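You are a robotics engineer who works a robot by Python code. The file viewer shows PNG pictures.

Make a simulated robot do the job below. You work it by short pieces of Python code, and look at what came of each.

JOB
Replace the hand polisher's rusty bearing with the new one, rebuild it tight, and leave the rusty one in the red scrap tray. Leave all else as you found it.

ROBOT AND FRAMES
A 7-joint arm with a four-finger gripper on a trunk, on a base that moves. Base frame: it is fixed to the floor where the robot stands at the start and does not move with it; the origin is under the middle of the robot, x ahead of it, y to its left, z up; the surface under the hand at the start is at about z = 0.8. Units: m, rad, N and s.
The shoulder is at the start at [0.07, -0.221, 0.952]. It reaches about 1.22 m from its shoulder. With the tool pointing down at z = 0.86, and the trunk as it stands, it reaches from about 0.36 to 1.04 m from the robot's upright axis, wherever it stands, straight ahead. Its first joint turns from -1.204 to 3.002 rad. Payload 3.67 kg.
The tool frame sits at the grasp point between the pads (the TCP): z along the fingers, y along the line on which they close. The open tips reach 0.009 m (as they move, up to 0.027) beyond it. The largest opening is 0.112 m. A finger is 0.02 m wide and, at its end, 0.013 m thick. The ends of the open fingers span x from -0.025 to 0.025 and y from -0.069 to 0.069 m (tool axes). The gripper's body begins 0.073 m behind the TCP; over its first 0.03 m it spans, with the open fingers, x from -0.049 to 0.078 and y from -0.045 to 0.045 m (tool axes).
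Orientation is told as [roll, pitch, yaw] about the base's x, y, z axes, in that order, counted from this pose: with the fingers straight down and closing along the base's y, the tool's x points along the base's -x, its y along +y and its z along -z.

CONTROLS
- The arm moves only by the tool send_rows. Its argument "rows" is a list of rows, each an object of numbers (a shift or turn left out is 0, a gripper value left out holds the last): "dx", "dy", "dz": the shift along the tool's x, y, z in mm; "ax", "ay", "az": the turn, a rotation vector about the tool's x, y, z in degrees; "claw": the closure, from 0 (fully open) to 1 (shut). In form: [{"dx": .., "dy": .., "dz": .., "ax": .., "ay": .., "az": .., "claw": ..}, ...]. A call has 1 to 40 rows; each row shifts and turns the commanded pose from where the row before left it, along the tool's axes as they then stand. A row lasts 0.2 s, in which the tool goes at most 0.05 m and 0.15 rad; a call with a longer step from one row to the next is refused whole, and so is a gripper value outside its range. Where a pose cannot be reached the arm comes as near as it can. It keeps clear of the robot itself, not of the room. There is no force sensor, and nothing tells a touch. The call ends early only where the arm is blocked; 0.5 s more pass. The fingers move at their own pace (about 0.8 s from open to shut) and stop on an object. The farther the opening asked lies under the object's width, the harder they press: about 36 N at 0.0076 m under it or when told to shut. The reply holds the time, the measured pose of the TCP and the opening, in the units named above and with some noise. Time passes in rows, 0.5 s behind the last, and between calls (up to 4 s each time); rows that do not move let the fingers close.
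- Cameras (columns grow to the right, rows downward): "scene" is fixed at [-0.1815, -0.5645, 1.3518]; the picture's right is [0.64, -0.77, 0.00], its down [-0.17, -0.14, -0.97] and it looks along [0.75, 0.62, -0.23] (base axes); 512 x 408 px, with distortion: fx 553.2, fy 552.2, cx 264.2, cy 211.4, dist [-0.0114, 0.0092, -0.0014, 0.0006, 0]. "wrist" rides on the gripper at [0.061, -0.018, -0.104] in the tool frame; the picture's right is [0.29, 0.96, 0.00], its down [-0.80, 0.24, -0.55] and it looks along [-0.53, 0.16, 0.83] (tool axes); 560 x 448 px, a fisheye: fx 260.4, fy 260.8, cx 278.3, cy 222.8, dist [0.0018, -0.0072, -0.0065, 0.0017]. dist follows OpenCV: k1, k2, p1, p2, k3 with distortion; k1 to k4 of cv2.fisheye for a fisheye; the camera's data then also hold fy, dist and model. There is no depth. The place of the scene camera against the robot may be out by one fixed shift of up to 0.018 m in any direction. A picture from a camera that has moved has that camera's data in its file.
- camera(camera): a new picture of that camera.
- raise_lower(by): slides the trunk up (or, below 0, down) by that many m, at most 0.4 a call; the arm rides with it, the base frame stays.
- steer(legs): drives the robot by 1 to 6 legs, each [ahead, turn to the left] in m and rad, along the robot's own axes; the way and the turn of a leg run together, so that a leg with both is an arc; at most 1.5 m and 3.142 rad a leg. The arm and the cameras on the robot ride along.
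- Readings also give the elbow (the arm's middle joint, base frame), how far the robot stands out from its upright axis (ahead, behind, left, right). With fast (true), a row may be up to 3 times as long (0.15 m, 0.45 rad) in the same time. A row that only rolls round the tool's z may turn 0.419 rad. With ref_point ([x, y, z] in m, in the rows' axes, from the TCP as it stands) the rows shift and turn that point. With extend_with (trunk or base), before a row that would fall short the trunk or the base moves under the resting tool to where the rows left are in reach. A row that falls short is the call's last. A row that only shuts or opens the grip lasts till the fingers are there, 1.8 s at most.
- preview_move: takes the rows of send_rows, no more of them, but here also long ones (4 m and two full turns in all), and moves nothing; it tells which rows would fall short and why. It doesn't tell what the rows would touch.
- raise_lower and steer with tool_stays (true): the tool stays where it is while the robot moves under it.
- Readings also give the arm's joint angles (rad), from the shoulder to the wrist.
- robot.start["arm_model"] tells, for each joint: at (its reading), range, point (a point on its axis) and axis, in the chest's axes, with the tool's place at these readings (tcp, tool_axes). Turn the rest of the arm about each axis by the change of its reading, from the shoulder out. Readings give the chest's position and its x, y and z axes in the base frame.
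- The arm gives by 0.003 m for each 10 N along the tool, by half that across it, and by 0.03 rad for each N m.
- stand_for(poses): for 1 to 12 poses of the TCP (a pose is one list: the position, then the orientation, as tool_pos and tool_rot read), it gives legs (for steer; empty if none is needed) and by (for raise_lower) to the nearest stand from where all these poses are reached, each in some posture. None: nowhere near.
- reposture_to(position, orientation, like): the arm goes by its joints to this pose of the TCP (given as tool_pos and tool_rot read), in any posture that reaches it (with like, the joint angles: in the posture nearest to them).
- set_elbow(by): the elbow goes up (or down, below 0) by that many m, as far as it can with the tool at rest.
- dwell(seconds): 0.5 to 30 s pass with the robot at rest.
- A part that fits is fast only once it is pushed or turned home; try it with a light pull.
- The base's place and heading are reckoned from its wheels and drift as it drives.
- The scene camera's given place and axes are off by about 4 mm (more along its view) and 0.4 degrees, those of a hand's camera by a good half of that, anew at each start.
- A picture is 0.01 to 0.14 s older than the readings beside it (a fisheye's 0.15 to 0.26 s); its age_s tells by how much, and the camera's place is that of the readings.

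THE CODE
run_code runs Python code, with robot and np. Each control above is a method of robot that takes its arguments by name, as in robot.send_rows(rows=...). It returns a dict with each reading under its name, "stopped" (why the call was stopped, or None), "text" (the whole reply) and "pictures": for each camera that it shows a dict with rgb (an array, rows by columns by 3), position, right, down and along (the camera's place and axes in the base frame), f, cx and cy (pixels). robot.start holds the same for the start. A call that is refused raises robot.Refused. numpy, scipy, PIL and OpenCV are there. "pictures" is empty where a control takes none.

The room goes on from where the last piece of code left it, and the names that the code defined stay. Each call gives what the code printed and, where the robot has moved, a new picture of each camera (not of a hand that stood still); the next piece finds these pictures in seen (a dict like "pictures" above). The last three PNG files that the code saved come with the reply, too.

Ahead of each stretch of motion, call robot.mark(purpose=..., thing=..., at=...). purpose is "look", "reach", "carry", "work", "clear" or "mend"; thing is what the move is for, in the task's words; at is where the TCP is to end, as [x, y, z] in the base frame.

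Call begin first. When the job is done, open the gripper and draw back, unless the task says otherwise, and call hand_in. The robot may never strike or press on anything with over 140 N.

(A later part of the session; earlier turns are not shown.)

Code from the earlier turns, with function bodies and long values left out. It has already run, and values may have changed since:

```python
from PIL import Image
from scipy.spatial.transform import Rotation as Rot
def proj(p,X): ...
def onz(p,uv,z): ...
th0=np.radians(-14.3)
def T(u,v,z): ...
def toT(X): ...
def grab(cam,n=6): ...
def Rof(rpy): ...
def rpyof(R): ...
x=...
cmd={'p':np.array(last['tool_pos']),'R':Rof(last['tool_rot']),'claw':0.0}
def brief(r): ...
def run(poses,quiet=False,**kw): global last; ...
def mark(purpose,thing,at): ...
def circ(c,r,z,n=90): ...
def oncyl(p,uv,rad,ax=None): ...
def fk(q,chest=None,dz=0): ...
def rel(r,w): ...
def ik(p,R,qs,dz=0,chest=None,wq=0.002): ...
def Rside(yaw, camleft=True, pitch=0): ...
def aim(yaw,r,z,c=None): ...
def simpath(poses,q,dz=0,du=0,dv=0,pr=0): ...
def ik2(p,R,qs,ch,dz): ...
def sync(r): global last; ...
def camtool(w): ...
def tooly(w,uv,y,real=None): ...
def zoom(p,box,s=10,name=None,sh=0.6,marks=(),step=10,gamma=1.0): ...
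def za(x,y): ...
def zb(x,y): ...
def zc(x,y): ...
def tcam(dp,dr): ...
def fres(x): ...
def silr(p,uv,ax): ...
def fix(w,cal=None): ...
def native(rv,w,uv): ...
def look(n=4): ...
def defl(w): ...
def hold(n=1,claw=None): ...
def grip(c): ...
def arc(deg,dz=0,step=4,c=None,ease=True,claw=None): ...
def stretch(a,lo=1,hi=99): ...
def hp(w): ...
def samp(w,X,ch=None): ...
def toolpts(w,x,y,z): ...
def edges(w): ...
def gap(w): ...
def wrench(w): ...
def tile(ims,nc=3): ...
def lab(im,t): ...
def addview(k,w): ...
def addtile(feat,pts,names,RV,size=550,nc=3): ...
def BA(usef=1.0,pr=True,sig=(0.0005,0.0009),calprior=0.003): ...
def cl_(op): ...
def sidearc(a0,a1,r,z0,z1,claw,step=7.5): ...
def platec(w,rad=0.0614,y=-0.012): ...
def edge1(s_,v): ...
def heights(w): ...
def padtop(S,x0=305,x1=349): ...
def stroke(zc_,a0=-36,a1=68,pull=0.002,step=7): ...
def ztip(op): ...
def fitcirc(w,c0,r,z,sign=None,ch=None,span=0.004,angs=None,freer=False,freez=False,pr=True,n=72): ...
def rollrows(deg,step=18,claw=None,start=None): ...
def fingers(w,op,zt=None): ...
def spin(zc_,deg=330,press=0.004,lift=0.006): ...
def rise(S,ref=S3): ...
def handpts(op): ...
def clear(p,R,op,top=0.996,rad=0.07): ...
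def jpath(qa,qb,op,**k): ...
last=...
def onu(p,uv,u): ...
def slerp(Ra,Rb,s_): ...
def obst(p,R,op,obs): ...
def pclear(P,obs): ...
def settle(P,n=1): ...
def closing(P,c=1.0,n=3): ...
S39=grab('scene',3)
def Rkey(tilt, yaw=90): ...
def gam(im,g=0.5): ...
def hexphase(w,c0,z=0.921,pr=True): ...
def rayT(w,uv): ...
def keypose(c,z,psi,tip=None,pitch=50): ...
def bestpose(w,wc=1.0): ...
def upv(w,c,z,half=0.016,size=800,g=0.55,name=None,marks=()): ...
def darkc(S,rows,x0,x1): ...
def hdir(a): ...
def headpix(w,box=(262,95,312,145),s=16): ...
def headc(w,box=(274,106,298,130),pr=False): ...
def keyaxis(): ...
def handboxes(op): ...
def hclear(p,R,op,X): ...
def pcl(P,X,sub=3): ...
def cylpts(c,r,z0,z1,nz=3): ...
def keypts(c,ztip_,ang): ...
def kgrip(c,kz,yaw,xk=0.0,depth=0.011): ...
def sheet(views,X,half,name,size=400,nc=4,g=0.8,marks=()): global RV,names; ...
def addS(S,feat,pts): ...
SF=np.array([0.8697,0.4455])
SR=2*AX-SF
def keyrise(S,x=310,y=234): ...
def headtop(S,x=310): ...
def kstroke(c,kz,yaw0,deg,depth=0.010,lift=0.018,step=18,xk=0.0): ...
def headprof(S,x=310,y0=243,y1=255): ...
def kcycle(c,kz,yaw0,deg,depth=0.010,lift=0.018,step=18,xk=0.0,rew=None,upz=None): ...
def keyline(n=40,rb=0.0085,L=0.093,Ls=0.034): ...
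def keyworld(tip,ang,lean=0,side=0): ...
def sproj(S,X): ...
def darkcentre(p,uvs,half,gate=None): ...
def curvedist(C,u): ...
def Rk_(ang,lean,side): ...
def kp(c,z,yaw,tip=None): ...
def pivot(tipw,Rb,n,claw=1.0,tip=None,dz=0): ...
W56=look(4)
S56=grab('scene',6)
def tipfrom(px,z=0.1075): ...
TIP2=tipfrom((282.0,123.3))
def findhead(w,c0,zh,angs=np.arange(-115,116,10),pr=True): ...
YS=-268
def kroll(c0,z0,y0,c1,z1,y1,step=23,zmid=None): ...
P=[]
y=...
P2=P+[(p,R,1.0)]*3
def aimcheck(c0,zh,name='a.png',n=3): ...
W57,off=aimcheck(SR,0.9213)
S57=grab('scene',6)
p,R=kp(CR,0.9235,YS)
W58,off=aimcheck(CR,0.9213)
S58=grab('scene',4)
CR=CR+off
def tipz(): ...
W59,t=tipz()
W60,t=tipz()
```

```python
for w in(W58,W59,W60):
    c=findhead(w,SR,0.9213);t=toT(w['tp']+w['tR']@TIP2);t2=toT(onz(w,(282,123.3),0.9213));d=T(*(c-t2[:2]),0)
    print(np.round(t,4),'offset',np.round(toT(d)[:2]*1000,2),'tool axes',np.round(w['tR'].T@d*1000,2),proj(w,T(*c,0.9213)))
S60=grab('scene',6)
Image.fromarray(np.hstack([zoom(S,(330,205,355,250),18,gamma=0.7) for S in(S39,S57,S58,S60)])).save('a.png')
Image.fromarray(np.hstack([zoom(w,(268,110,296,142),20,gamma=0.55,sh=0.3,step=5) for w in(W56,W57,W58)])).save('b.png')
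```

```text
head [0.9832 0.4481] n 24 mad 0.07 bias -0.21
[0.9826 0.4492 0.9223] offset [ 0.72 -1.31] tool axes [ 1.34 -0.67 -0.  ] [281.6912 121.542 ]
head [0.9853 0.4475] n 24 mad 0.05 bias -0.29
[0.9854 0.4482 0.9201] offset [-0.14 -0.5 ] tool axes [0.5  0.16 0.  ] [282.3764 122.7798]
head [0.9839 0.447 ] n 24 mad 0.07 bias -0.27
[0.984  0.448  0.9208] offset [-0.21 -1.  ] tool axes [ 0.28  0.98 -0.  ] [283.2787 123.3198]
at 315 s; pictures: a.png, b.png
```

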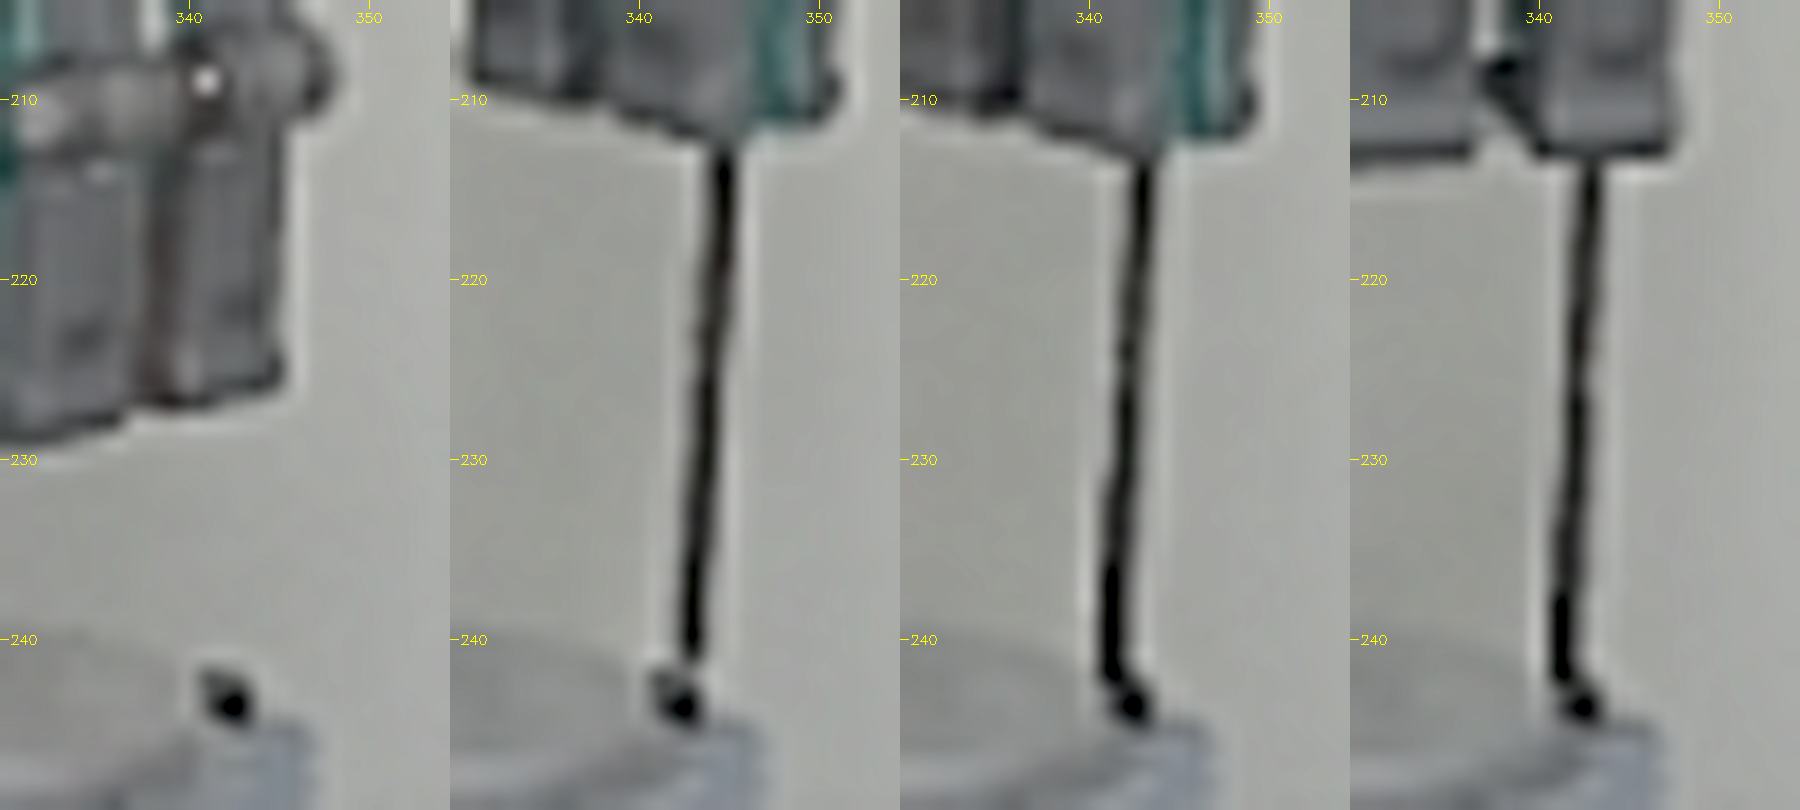

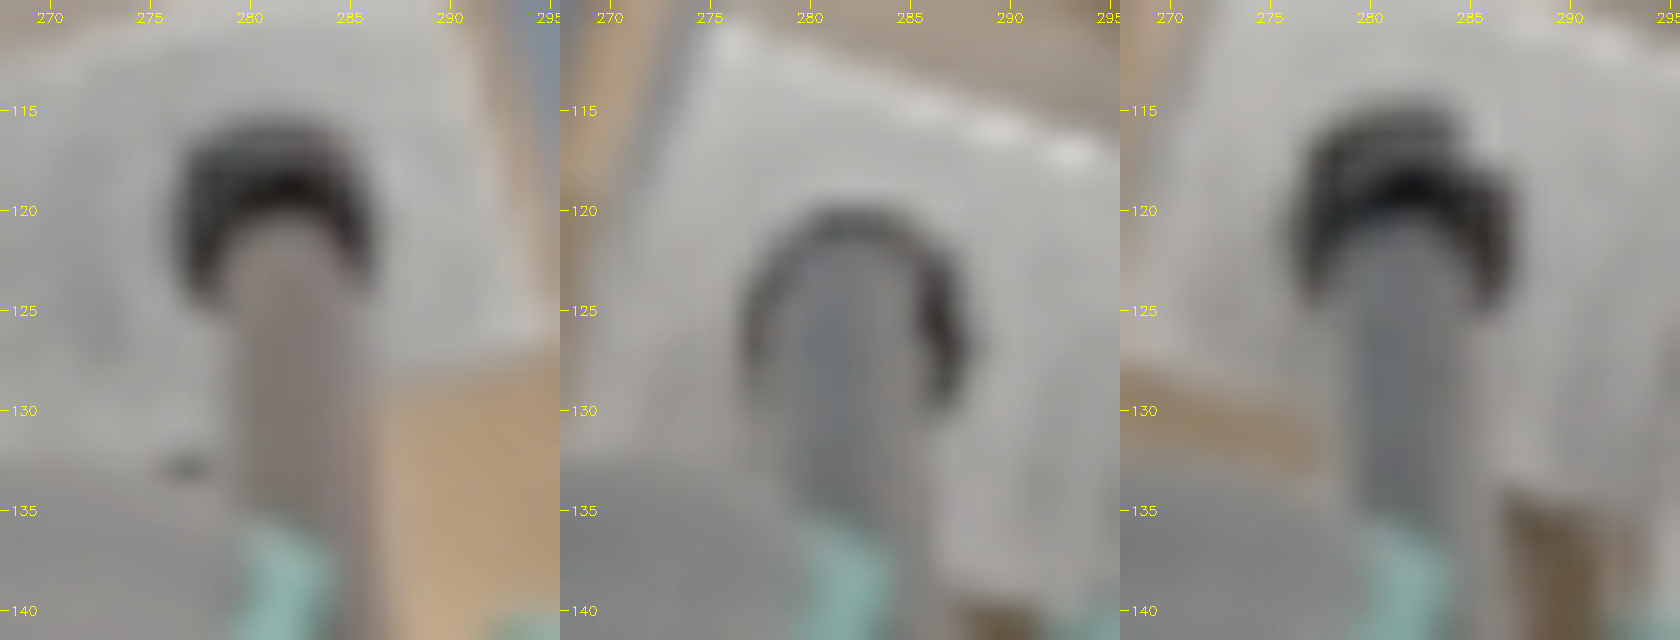

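```python
import inspect
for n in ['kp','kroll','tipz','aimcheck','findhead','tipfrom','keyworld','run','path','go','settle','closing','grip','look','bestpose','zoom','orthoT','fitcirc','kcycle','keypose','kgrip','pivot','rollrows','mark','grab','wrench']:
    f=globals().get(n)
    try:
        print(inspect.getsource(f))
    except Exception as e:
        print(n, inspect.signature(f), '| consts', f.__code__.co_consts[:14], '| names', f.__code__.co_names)
print(cmd)
print(CR,YS,TIP2)
```

```text
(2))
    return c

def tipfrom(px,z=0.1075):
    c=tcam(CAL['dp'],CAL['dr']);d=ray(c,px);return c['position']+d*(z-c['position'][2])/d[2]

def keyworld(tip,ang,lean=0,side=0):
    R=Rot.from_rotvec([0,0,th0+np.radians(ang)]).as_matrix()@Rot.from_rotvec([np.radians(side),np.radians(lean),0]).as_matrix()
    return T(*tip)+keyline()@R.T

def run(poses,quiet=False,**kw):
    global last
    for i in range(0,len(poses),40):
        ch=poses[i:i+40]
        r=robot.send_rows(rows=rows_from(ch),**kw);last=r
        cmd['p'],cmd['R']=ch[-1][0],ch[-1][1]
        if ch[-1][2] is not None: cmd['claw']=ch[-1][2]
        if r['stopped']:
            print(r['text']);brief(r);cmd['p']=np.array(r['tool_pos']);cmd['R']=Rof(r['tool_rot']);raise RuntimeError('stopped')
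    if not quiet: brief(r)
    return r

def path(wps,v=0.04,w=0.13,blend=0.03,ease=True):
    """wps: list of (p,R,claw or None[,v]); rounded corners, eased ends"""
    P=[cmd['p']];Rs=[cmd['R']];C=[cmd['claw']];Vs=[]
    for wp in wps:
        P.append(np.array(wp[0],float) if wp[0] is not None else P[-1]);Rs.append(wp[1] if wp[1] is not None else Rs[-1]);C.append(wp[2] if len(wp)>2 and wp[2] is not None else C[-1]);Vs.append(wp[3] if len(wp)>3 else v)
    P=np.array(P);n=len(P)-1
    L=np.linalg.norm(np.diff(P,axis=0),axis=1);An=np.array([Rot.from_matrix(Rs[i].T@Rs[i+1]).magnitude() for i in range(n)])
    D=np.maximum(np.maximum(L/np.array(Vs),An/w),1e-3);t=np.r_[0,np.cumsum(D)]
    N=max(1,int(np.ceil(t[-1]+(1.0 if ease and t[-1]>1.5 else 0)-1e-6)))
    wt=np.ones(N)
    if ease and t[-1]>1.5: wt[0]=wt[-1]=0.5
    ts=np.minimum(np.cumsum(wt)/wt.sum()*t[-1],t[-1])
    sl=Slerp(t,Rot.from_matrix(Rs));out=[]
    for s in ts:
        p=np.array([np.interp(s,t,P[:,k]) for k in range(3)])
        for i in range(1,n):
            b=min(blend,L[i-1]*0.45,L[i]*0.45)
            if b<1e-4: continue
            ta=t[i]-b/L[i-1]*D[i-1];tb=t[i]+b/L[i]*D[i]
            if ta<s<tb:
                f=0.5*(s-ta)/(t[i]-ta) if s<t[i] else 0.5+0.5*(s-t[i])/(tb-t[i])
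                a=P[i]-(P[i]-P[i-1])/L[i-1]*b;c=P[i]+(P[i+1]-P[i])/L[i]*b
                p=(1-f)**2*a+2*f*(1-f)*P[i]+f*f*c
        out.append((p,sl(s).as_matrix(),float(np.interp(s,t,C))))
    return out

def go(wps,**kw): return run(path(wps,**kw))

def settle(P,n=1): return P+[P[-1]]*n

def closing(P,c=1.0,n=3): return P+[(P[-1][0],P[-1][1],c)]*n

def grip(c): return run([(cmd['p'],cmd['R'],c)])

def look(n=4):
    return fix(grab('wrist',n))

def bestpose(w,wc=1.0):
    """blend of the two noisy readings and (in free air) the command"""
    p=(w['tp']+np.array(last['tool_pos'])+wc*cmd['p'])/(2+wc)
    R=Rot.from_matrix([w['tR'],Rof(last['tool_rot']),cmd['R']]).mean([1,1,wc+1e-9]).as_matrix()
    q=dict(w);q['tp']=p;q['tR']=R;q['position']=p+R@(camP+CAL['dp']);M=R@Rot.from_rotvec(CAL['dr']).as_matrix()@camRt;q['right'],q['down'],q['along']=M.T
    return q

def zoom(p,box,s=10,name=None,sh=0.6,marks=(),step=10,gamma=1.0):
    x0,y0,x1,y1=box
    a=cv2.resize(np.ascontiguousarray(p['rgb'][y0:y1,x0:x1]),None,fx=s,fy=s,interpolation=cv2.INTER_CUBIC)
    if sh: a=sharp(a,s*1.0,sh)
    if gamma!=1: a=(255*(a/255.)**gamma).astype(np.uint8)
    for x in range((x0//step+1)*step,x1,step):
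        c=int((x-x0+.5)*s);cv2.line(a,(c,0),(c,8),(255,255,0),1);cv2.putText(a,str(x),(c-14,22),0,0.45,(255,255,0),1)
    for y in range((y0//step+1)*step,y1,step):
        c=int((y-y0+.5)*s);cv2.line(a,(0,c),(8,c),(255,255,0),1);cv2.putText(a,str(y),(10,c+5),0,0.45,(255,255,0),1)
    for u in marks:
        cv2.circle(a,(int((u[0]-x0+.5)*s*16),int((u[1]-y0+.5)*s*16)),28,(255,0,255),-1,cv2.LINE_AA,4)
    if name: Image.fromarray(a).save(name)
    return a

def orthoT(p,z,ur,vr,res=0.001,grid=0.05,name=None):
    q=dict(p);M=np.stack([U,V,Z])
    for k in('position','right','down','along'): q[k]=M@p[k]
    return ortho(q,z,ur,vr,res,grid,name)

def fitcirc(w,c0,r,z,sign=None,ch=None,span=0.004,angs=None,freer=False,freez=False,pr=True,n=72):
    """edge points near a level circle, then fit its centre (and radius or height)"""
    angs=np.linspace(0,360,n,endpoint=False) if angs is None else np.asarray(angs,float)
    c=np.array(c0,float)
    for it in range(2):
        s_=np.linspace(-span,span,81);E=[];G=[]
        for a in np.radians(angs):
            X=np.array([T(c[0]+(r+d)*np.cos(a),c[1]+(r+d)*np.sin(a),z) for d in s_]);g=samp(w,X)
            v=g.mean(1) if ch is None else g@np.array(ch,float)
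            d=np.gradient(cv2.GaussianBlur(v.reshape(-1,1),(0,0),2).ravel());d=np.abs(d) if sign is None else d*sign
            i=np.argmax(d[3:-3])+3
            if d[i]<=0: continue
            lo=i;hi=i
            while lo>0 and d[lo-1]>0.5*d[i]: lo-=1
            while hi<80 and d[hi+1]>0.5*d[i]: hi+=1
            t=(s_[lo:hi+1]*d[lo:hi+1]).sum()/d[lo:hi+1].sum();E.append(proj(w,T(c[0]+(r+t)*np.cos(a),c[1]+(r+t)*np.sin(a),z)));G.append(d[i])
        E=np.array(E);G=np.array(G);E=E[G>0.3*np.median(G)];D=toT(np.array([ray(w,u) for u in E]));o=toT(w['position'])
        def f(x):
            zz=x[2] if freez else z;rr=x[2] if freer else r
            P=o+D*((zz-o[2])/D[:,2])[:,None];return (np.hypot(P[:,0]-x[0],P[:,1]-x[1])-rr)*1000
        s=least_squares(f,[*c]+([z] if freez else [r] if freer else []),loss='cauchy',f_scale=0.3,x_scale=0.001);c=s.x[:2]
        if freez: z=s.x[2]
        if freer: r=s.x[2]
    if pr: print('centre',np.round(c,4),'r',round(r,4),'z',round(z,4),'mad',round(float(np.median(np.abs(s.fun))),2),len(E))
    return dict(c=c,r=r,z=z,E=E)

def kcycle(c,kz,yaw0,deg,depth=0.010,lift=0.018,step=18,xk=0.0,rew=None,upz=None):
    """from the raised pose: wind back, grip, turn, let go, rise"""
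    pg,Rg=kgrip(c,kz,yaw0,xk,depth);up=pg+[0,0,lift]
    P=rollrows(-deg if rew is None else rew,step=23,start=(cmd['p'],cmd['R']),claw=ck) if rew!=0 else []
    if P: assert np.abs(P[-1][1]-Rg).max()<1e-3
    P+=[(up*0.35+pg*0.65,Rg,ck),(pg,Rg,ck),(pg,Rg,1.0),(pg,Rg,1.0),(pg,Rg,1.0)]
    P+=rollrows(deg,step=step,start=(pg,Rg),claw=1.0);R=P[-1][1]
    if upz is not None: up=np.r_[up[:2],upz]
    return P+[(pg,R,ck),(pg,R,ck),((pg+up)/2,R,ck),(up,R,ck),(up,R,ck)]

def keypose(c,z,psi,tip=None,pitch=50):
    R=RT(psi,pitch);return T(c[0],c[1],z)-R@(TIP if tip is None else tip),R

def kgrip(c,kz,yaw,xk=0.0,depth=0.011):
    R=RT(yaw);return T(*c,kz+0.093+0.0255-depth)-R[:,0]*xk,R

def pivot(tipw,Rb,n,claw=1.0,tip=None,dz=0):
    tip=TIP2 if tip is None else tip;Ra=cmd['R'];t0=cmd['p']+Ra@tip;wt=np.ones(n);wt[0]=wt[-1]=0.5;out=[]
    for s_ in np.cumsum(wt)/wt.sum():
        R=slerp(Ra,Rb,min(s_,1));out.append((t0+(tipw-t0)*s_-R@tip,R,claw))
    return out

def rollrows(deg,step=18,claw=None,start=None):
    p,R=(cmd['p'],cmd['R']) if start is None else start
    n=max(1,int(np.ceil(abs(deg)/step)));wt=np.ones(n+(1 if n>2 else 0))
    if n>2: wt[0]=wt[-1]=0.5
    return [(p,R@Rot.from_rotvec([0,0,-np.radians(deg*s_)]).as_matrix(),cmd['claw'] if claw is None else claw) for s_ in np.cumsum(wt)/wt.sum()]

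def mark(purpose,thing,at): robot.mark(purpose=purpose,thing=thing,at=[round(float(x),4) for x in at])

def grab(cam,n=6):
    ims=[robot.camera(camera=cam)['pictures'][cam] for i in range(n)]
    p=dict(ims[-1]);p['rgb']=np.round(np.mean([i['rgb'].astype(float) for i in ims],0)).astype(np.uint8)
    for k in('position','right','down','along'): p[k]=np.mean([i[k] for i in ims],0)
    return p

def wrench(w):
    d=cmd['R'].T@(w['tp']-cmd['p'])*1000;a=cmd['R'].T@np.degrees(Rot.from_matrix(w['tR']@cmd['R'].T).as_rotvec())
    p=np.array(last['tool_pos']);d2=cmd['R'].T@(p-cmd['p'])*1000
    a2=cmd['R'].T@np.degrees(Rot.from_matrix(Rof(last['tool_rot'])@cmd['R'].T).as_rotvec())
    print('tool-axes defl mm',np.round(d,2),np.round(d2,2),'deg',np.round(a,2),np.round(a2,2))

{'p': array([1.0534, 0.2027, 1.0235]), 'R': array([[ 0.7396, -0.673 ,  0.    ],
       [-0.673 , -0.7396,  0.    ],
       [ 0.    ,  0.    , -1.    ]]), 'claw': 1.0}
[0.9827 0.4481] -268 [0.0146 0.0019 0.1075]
at 315 s; pictures: none, as the robot has not moved
```

```python
w=look(4);S=grab('scene',6)
Image.fromarray(w['rgb']).save('w.png')
zoom(w,(250,95,315,150),14,'z.png',gamma=0.7)
px=sproj(T(*SR,0.921)) if 'sproj' in globals() else None
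print(px)
x,y=int(px[0]),int(px[1])
zoom(S,(x-40,y-45,x+30,y+25),12,'s.png',gamma=0.8)
print(tipz())
```

```text
Traceback (most recent call last):
  File "code104", line 4, in <module>
    px=sproj(T(*SR,0.921)) if 'sproj' in globals() else None
       ~~~~~^^^^^^^^^^^^^^
TypeError: sproj() missing 1 required positional argument: 'X'
at 315 s; pictures: w.png, z.png
```

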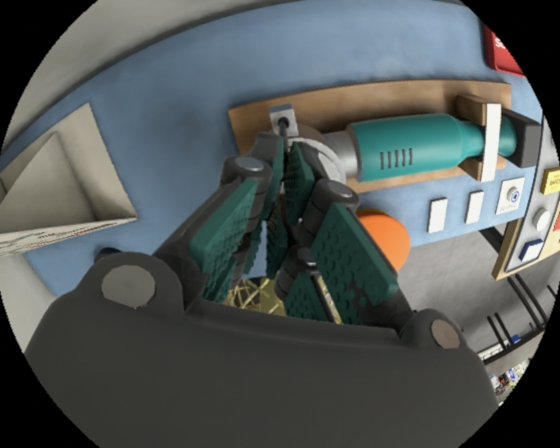

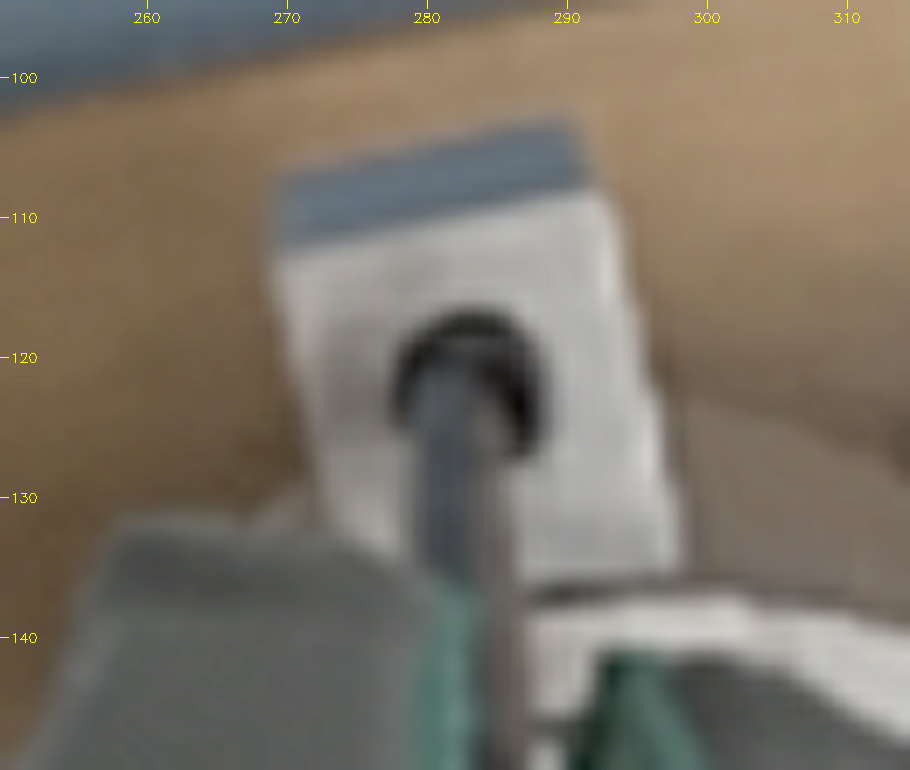

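```python
w,off=aimcheck(CR,0.9213,n=5)
print(tipz()[1])
S=grab('scene',8)
px=sproj(S,T(*SR,0.921));print(px)
x,y=int(px[0]),int(px[1])
zoom(S,(x-30,y-35,x+30,y+20),14,'s.png',gamma=0.8)
```

```text
head [0.9835 0.4466] n 24 mad 0.05 bias -0.28
tip [0.9833 0.4477 0.9191] offset mm [ 0.2  -1.06] tip-cmd [ 0.6 -0.4  3.1]
tip z [0.9208 0.9205] tip-cmd [ 1.  -0.6  4.7] twist -0.03
[0.9836 0.4475 0.9207]
[341.8526 242.7657]
at 315 s; pictures: a.png, s.png
```

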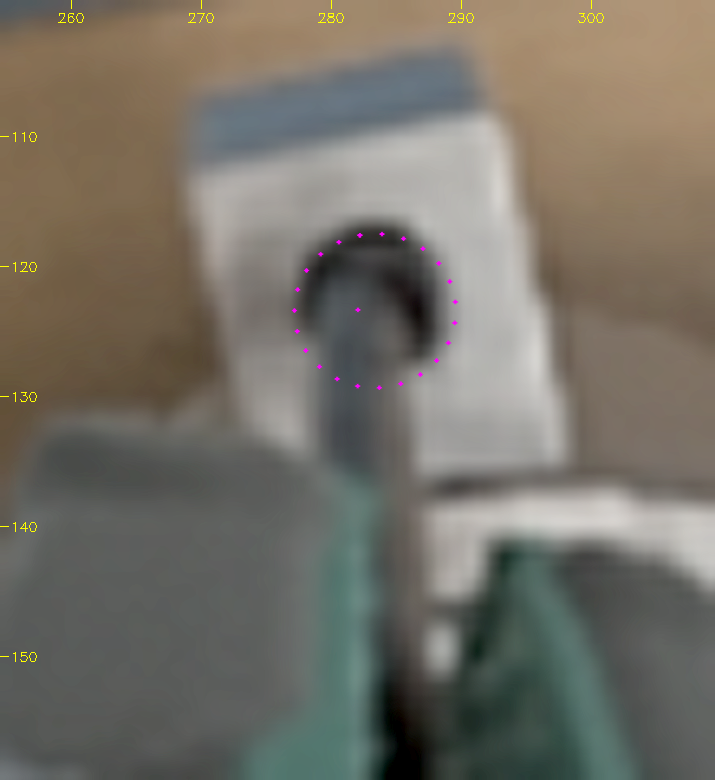

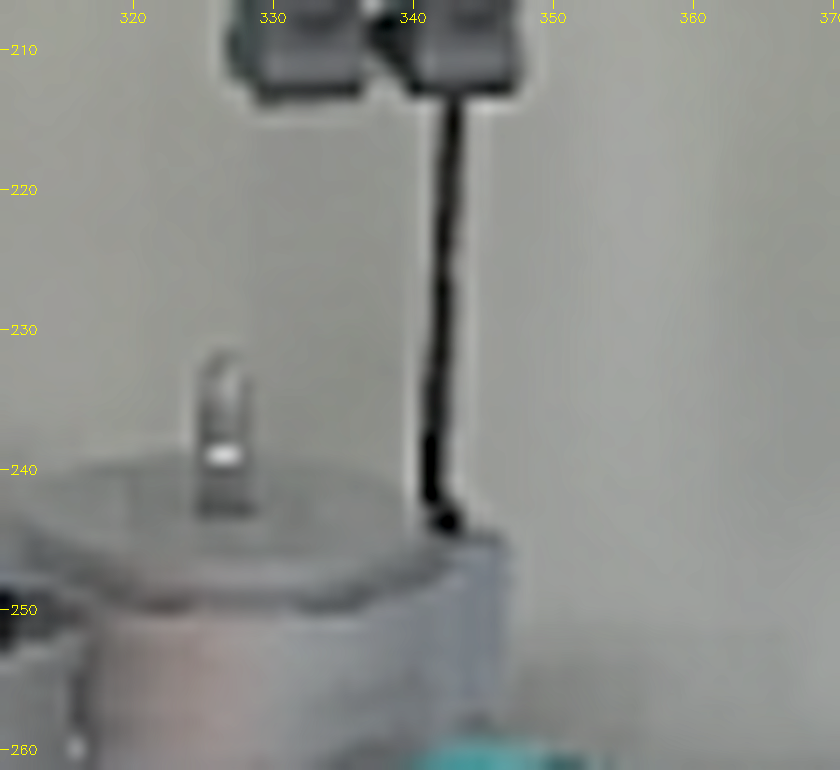

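```python
CR=np.array(CR)+[0.0004,-0.0011]
yk=YS+60
p,R=kp(CR,0.9228,yk)
mark('work','rear screw: put the hex key in its socket',p)
P=[kp(np.array(CR)-[0.0004,-0.0011],0.9228,yk)+(1.0,),(p,R,1.0)]
run(settle(P,1))
w,off=aimcheck(CR,0.9213,n=4)
```

```text
t 316.2 stop None T [0.9721 0.4546 1.029 ] ypr [151.8   0.4   0.2] err mm [ 1.1 -0.9 -1.3] deg [-0.   0.5 -0.2] open 0.0052 q [1.991, 0.511, 0.792, 1.836, 1.84, 0.96, 1.587] trunk [-0.8, 0.04]
head [0.983  0.4466] n 24 mad 0.06 bias -0.28
tip [0.9836 0.4466 0.9218] offset mm [-0.5  -0.01] tip-cmd [ 0.5 -0.4 -1. ]
at 316 s; pictures: scene, wrist, a.png
```

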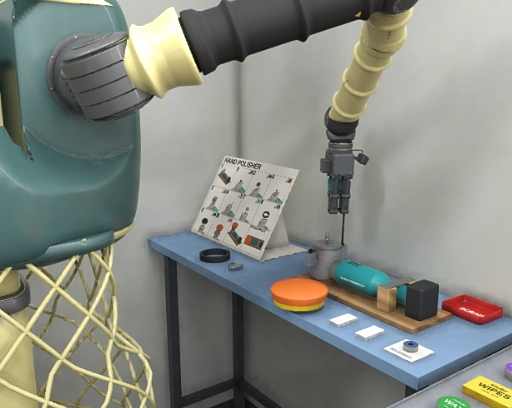

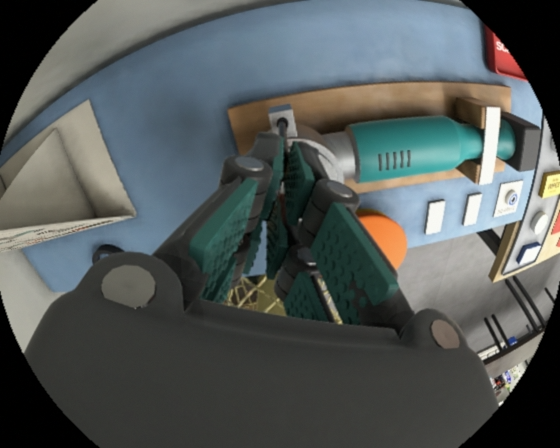

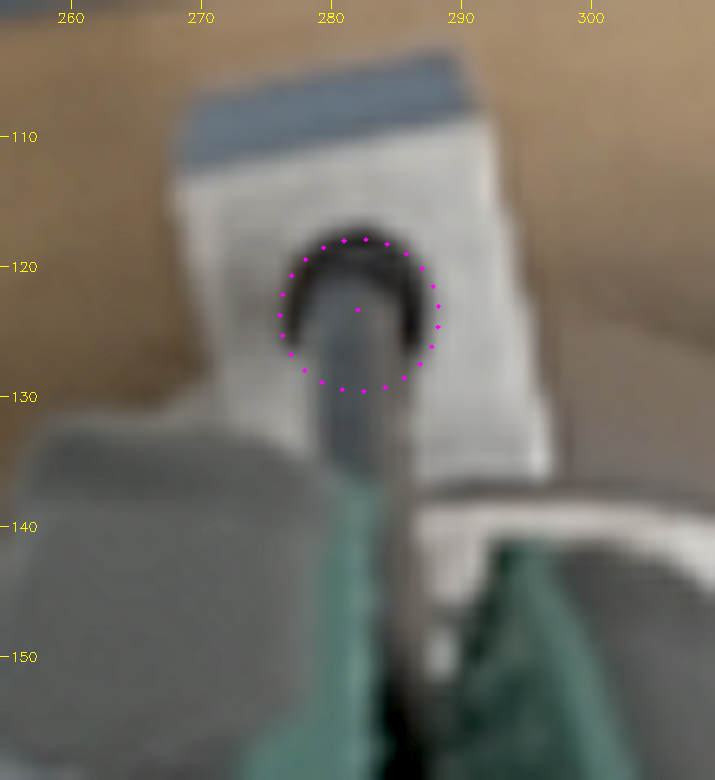

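```python
CR=CR+[-0.0002,0]
P=[kp(CR,0.9195,yk)+(1.0,),kp(CR,0.9165,yk)+(1.0,)]
run(settle(P,1))
w,t=tipz()
w,off=aimcheck(CR,0.9213,n=3)
```

```text
t 316.9 stop None T [0.9705 0.456  1.0279] ypr [151.9   0.1   0.2] err mm [-0.3  0.5  3.9] deg [-0.1  0.2 -0.1] open 0.0052 q [1.988, 0.508, 0.791, 1.836, 1.834, 0.956, 1.59] trunk [-0.8, 0.04]
tip z [0.9208 0.9204] tip-cmd [-0.1  0.3  4.1] twist -0.09
head [0.9824 0.4476] n 24 mad 0.07 bias -0.21
tip [0.9828 0.4472 0.9192] offset mm [-0.39  0.42] tip-cmd [-0.1  0.2  2.7]
at 317 s; pictures: scene, wrist, a.png
```

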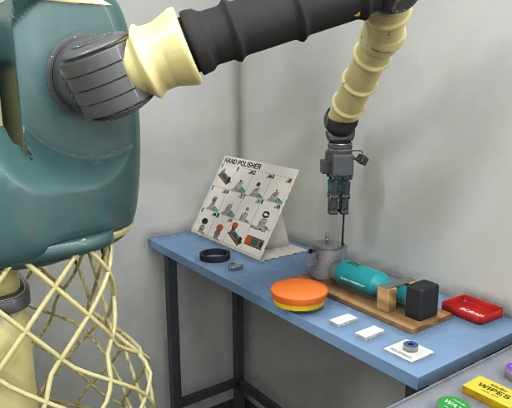

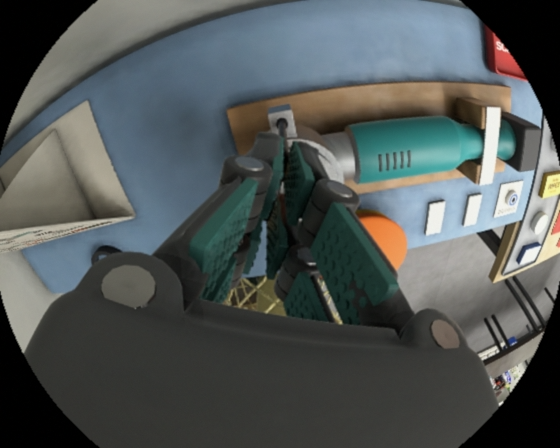

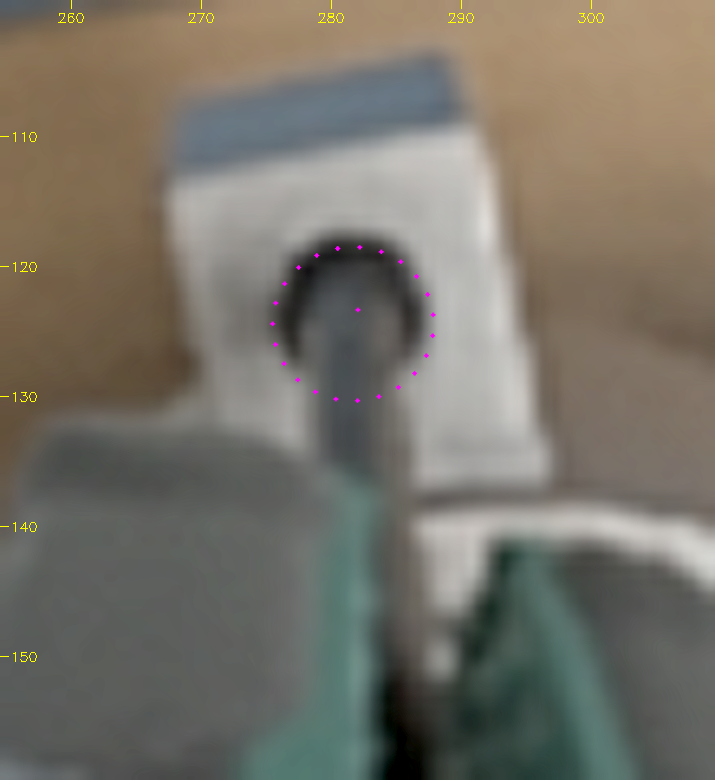

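```python
for i in range(4):
    P=kroll(CR,0.9165,yk,CR,0.9165,yk+16,step=8);yk+=16
    run(P,quiet=True)
    w,t=tipz()
    if t[2]<0.9190: break
print(yk);brief(last)
w,off=aimcheck(CR,0.9213,n=3)
```

```text
tip z [0.9208 0.9193] tip-cmd [ 0.7 -0.4  3.6] twist 0.07
tip z [0.9214 0.9208] tip-cmd [ 1.  -0.3  4.6] twist -0.11
tip z [0.9218 0.9211] tip-cmd [ 1.  -0.3  4.9] twist 0.05
tip z [0.9203 0.9203] tip-cmd [ 0.8 -0.5  3.8] twist 0.01
-144
t 321.0 stop None T [0.9708 0.4394 1.0278] ypr [-144.1   -0.    -0.1] err mm [ 0.9 -0.6  3.8] deg [ 0.1  0.1 -0.1] open 0.0052 q [1.934, 0.583, 0.873, 1.845, 1.765, 1.031, 0.476] trunk [-0.8, 0.04]
head [0.9826 0.447 ] n 24 mad 0.05 bias -0.29
tip [0.9834 0.4467 0.919 ] offset mm [-0.74  0.33] tip-cmd [ 0.5 -0.4  2.5]
at 321 s; pictures: scene, wrist, a.png
```

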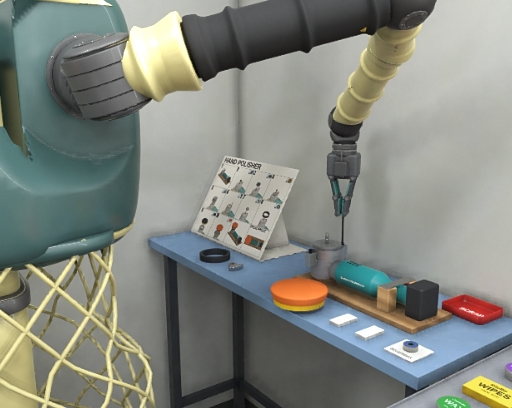

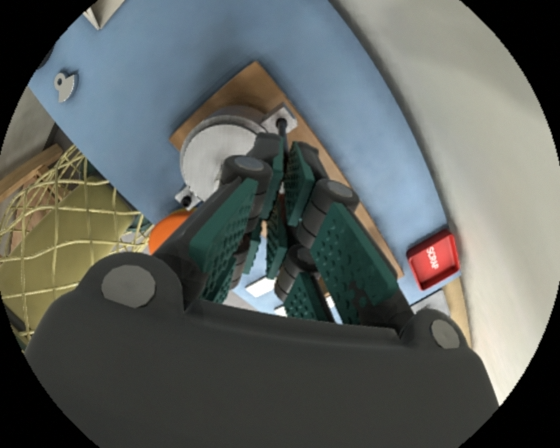

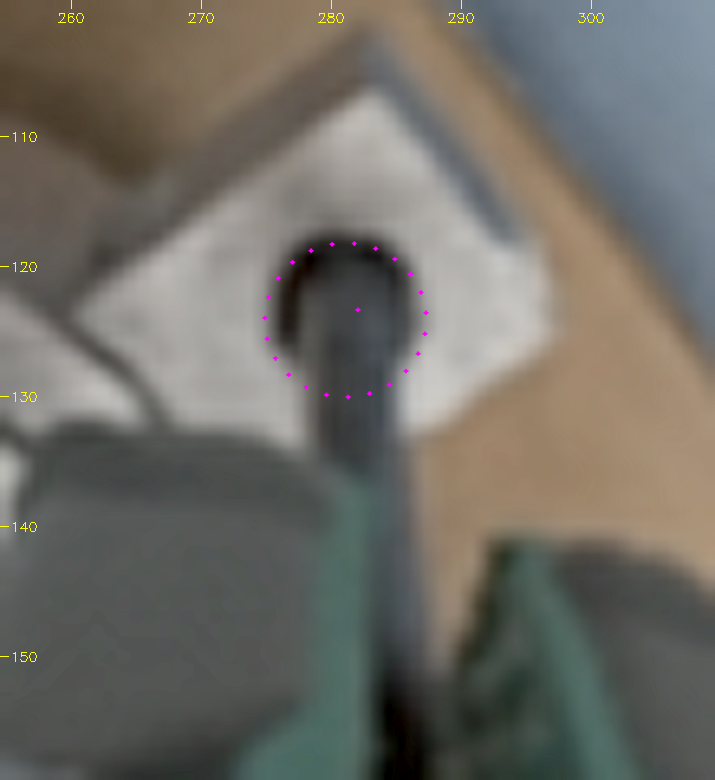

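```python
for k,v in list(globals().items()):
    if isinstance(v,dict) and 'rgb' in v:
        s='scene' if v['rgb'].shape[1]==512 else 'wrist'
        ex=''
        if 'tp' in v:
            e=rpyof(v['tR']);ex=str(toT(v['tp']))+' ypr '+str(np.round([(np.degrees(e[2]-th0)+180)%360-180,-np.degrees(e[1]),np.degrees(e[0])],1))+' tip '+str(toT(v['tp']+v['tR']@TIP2))
        print(k,s,ex)
    elif isinstance(v,list) and len(v) and isinstance(v[0],(dict,tuple)) and k not in('P',):
        print('list',k,len(v),type(v[0]))
S=grab('scene',10)
px=sproj(S,T(*SR,0.921));x,y=int(px[0]),int(px[1])
zoom(S,(x-40,y-45,x+20,y+15),14,'s.png',gamma=0.8)
```

```text
S0 scene 
W0 wrist 
S0a scene 
S1 scene 
W1 wrist 
list res 249 <class 'tuple'>
list pp 15 <class 'tuple'>
W2 wrist 
W3 wrist 
S3 scene 
rc wrist 
r3 wrist 
list top3 11 <class 'tuple'>
s1 wrist 
list rs 10 <class 'dict'>
w wrist [0.9706 0.4395 1.0265] ypr [-144.     0.    -0.1] tip [0.9834 0.4467 0.919 ]
list wps 13 <class 'tuple'>
W4 wrist 
W5 wrist 
r5 wrist 
W6 wrist 
r6 wrist 
list FO 27 <class 'tuple'>
list obs 12 <class 'tuple'>
list obsn 17 <class 'tuple'>
W7 wrist [0.8537 0.4438 0.9708] ypr [-89.9   0.2  89.9] tip [0.9612 0.4585 0.9725]
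r7 wrist 
W8 wrist [0.8521 0.4437 0.9697] ypr [-89.9   0.   89.7] tip [0.9596 0.4585 0.971 ]
W9 wrist [0.8524 0.4438 0.9692] ypr [-89.9   0.   89.7] tip [0.9599 0.4586 0.9706]
W10 wrist [0.8544 0.4328 0.97  ] ypr [-80.2  -0.   89.9] tip [0.9578 0.4656 0.9716]
W10b wrist [0.8544 0.4329 0.9701] ypr [-80.2  -0.   89.9] tip [0.9578 0.4656 0.9717]
W11 wrist [0.858  0.4209 0.9702] ypr [-69.5  -0.   90. ] tip [0.9536 0.4722 0.9721]
W12 wrist [0.8642 0.408  0.9702] ypr [-59.3  -0.   90. ] tip [0.9492 0.4755 0.972 ]
W13 wrist [0.8876 0.3853 0.9705] ypr [-33.8  -0.   89.8] tip [0.9352 0.4828 0.972 ]
list OBS 69 <class 'tuple'>
list SIL 27 <class 'tuple'>
rv wrist 
W14 wrist [0.8996 0.3779 0.9707] ypr [-21.9  -0.   89.6] tip [0.9261 0.4831 0.972 ]
W15 wrist [0.8722 0.495  0.9699] ypr [-132.1    0.3   89.8] tip [0.9618 0.4338 0.9713]
W16 wrist [0.895 0.38  0.971] ypr [-20.8   0.   90. ] tip [0.9195 0.4857 0.9729]
W17 wrist [0.866  0.4902 0.9709] ypr [-126.1    0.2   89.8] tip [0.9614 0.4386 0.9724]
W18 wrist [0.8967 0.3787 0.9711] ypr [-21.    0.   89.4] tip [0.9215 0.4843 0.9719]
S18 scene 
S scene 
W19 wrist [0.8965 0.3792 0.971 ] ypr [-21.   -0.   89.2] tip [0.9213 0.4848 0.9714]
list out 9 <class 'tuple'>
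W20 wrist [0.9266 0.447  1.0848] ypr [-84.8  -0.1  -0.2] tip [0.9267 0.4618 0.9773]
S20 scene 
W21 wrist [0.9263 0.4466 1.0088] ypr [-94.8  -0.   -0.2] tip [0.9291 0.461  0.9013]
S21 scene 
W22 wrist [0.9264 0.447  1.0103] ypr [-125.2    0.    -0. ] tip [0.9363 0.4578 0.9028]
S22 scene 
S23 scene 
S24 scene 
list P2 19 <class 'tuple'>
S25 scene 
W25 wrist [0.8142 0.4649 0.9759] ypr [-98.    0.3  89.9] tip [0.9227 0.4645 0.9775]
W26 wrist [0.8531 0.4574 0.9779] ypr [-98.    0.2  89.9] tip [0.9616 0.4569 0.9794]
W27 wrist [0.8523 0.4466 0.9792] ypr [-89.9  -0.1  89.6] tip [0.9598 0.4613 0.9804]
W28 wrist [0.8522 0.4472 1.0137] ypr [-89.9   0.1  89.8] tip [0.9597 0.462  1.0153]
W29 wrist [0.6933 0.3689 0.8629] ypr [-90.    0.1  89.8] tip [0.8008 0.3835 0.8644]
W30 wrist [0.6954 0.3705 0.848 ] ypr [-89.9   0.2  90.5] tip [0.8028 0.3852 0.8508]
W31 wrist [0.6542 0.3694 0.8462] ypr [-90.    0.2  89.7] tip [0.7617 0.3839 0.8474]
list OB 3 <class 'tuple'>
W32 wrist [0.9268 0.446  0.9898] ypr [ 0.3 -0.  -0. ] tip [0.9121 0.4479 0.8823]
W33 wrist [0.927  0.446  0.9421] ypr [0.3 0.  0. ] tip [0.9124 0.4478 0.8346]
W34 wrist [0.9283 0.4465 0.9486] ypr [ 0.4  0.1 -0. ] tip [0.9138 0.4482 0.841 ]
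W35 wrist [0.7952 0.7998 0.8393] ypr [ 0.3 -0.1 -0.1] tip [0.7805 0.8015 0.7318]
W36 wrist [0.926  0.4371 0.9953] ypr [ 0.2  0.1 -0.1] tip [0.9115 0.4387 0.8878]
S36 scene 
W37 wrist [0.9263 0.4369 0.9575] ypr [ 0.   0.  -0.1] tip [0.9117 0.4385 0.85  ]
W38 wrist [0.9264 0.4371 0.9639] ypr [ 0.2 -0.1 -0.3] tip [0.9117 0.4384 0.8564]
W39 wrist [0.9269 0.4356 1.0036] ypr [ 0.1 -0.  -0.2] tip [0.9123 0.4372 0.8961]
S39 scene 
W40 wrist [0.7913 0.6863 0.8504] ypr [ 0.2  0.  -0.1] tip [0.7767 0.688  0.7429]
W41 wrist [0.7859 0.1749 0.9054] ypr [-89.8 -30.1   0.1] tip [0.7878 0.2414 0.8197]
W42 wrist [0.7734 0.1868 0.8597] ypr [-89.9 -40.2  -0.3] tip [0.7746 0.2673 0.787 ]
W43 wrist [0.7716 0.1854 0.8594] ypr [-89.9 -40.   -0.1] tip [0.7731 0.2657 0.7864]
W44 wrist [0.7731 0.1855 0.91  ] ypr [-89.8 -40.1  -0.1] tip [0.7745 0.2659 0.8371]
W45 wrist [0.8419 0.4367 0.9867] ypr [14.9 50.  -0. ] tip [0.912  0.4573 0.9064]
S_ scene 
W46 wrist [0.8411 0.4372 0.9798] ypr [14.8 50.1  0.1] tip [0.9112 0.4578 0.8995]
S46 scene 
W47 wrist [0.8413 0.4387 0.9769] ypr [14.8 50.3 -0.1] tip [0.9118 0.4591 0.8969]
S47 scene 
list Ws 2 <class 'dict'>
W48 wrist [0.843  0.432  0.9763] ypr [27.  49.7 -0.2] tip [0.907  0.4663 0.8957]
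S48 scene 
W49 wrist [0.8421 0.4317 0.9739] ypr [27.  50.2 -0.4] tip [0.9069 0.4661 0.8939]
W50 wrist [0.8434 0.4329 0.9755] ypr [27.  50.2 -0.2] tip [0.908  0.4675 0.8954]
S50 scene 
W51 wrist [0.8612 0.459  1.0453] ypr [-63.1  -0.2  -0.1] tip [0.8559 0.4733 0.9379]
S51 scene 
W52 wrist [0.8628 0.4593 1.0255] ypr [-63.   -0.3   0. ] tip [0.8576 0.4737 0.9181]
W53 wrist [0.8578 0.4551 1.0255] ypr [-38.1   0.1   0.1] tip [0.8476 0.4656 0.918 ]
S53 scene 
W54 wrist [0.8702 0.446  1.0268] ypr [57.3 -0.1 -0.1] tip [0.8609 0.4345 0.9193]
S54 scene 
list SS 6 <class 'dict'>
list KW 3 <class 'tuple'>
w0 wrist [0.8715 0.4446 1.0483] ypr [57.   0.   0.1] tip [0.8619 0.4335 0.9408]
w_ wrist [0.8712 0.4425 1.0454] ypr [56.8 -0.  -0.1] tip [0.8617 0.4312 0.9379]
W55 wrist [0.9016 0.4847 1.019 ] ypr [ 55.9 -20.1   1.6] tip [0.8693 0.4454 0.9232]
W56 wrist [0.8803 0.4552 1.0491] ypr [55.9 -0.3 -0. ] tip [0.8703 0.4436 0.9417]
S56 scene 
W57 wrist [0.9856 0.4593 1.0333] ypr [92.   0.1  0.1] tip [0.984  0.4447 0.9258]
S57 scene 
W58 wrist [0.9842 0.4637 1.0298] ypr [92.   0.1  0.1] tip [0.9826 0.4492 0.9223]
S58 scene 
W59 wrist [0.9866 0.4633 1.0275] ypr [92.2 -0.2 -0. ] tip [0.9854 0.4482 0.9201]
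W60 wrist [0.9721 0.456  1.0283] ypr [152.1   0.2  -0.2] tip [0.984  0.448  0.9208]
S60 scene
at 321 s; pictures: s.png
```

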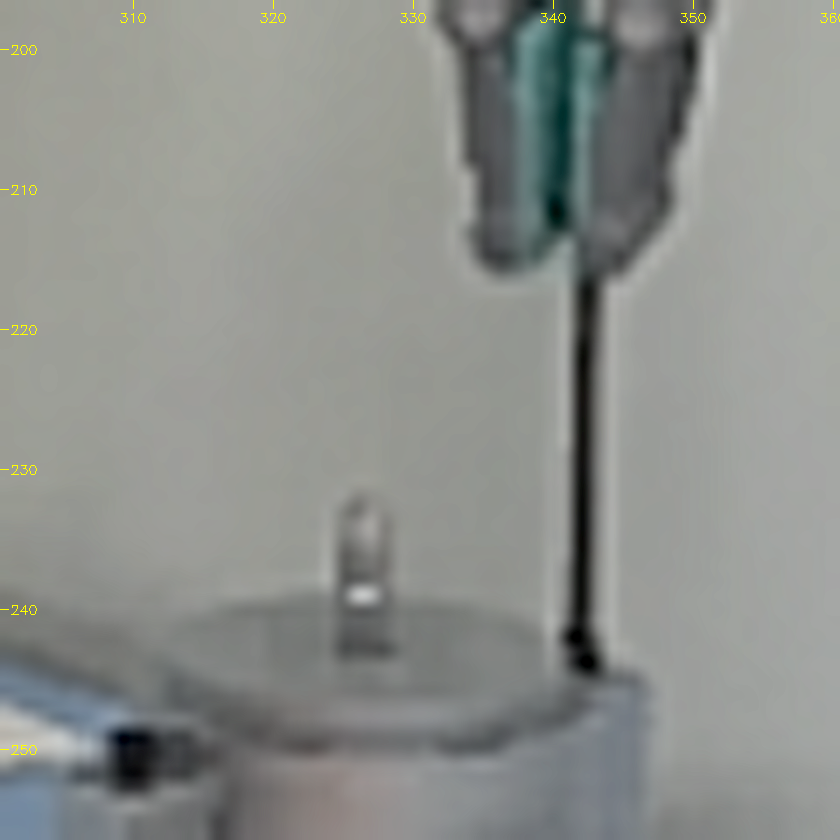

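```python
a=zoom(S56,(296,225,326,260),16,None,sh=0.3,marks=[sproj(S56,W56['tp']+W56['tR']@TIP2),sproj(S56,T(*SF,0.9249))])
b=zoom(S57,(328,220,358,255),16,None,sh=0.3,marks=[sproj(S57,W57['tp']+W57['tR']@TIP2),sproj(S57,T(*SR,0.9213))])
c=zoom(S,(328,220,358,255),16,None,sh=0.3,marks=[sproj(S,T(*SR,0.9213))])
d=zoom(S39,(328,220,358,255),16,None,sh=0.3,marks=[sproj(S,T(*SR,0.9213))])
Image.fromarray(np.vstack([np.hstack([a,b]),np.hstack([c,d])])).save('s.png')
np.set_printoptions(linewidth=200)
print(S56['rgb'][236:256,306:315].mean(2).round().astype(int))
print(S57['rgb'][234:248,338:347].mean(2).round().astype(int))
print(S['rgb'][234:248,338:347].mean(2).round().astype(int))
print(S39['rgb'][234:248,338:347].mean(2).round().astype(int))
print(sproj(S56,W56['tp']+W56['tR']@TIP2),sproj(S57,W57['tp']+W57['tR']@TIP2),sproj(S57,T(*SR,0.9213)))
```

```text
[[120 121 126 133  51  39 112 133 131]
 [119 121 123 133  41  40 113 130 129]
 [116 118 122 131  37  40 112 126 128]
 [114 116 119 126  37  43 118 126 127]
 [109 113 118 121  36  43 117 124 122]
 [ 99 104 108 111  35  43 116 117 115]
 [ 94  96  98  96  35  46 112 114 114]
 [ 94  95  97 100  87 102 114 116 117]
 [ 87  94  94  96  99 105 101 102 111]
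 [ 79  82  83  91 103 106  96  86  93]
 [ 96  91  82  83 101 105  96  81  82]
 [108 105 104 102  95  98 102  88  80]
 [106 109 113 105  92  84  91  96  97]
 [128 119  86  36  29  33  58  62  69]
 [141 131  87  32  24  23  41  58  60]
 [101  95  76  31  19  26  47  60  60]
 [ 81  75  68  40  20  35  61  64  68]
 [111 116  97  68  56  67  95 107 102]
 [111 110 111 112 114 103 101  97  93]
 [109 105 110 113  97  97  96  92  88]]
[[129 130 132 136 116  44  63 140 141]
 [130 131 134 138 112  38  71 140 140]
 [129 131 134 138 104  29  86 141 140]
 [129 132 135 140 103  29  95 142 140]
 [130 132 135 139  94  27 102 142 141]
 [130 133 137 139  94  28 104 142 139]
 [130 133 137 140  92  28 103 143 140]
 [117 126 139 140 101  53 117 142 139]
 [109 112 122  78  72  89 139 142 139]
 [112 110 115  69  48  49 126 142 139]
 [112 111 113  72  27  32 105 125 134]
 [111 109 107  99  76  64  93 101 110]
 [107 100  95  96  95 102 107 110 108]
 [ 95  92  89  92  94 102 106 110 110]]
[[129 130 134 114  32  87 141 138 137]
 [129 131 134 112  31  89 141 137 137]
 [129 130 136 112  32  90 141 137 137]
 [129 130 135 101  32  93 141 138 136]
 [129 131 135  97  32  94 142 138 138]
 [129 131 136  97  32  95 142 137 138]
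 [128 132 136  90  32  96 142 138 138]
 [115 124 138  79  34  99 143 138 138]
 [106 111 123  43  22  74 134 139 138]
 [108 110 118  68  29  53 124 141 139]
 [108 110 114  71  25  33 101 122 132]
 [109 107 107  89  68  63  85  95 105]
 [105 100  96  82  80  94 105 109 105]
 [ 93  92  87  78  79  95 104 108 109]]
[[127 128 129 131 133 133 135 137 137]
 [128 130 131 132 134 134 135 135 137]
 [128 130 131 132 133 134 133 133 135]
 [128 129 130 130 132 132 133 134 136]
 [127 129 130 130 132 132 133 134 137]
 [128 128 129 131 130 132 134 135 136]
 [126 128 129 131 133 133 133 134 136]
 [118 123 131 131 133 134 137 136 137]
 [114 115 120  81  82 102 136 137 137]
 [114 113 119  73  46  49 119 138 137]
 [114 115 119  74  27  33 105 124 131]
 [114 110 107 107  87  73  97 101 106]
 [105  98  94 104 108 108 105 106 104]
 [ 91  90  90 104 105 104 103 107 108]]
[310.7026 242.6771] [342.2262 241.1311] [341.8563 242.6597]
at 321 s; pictures: s.png
```

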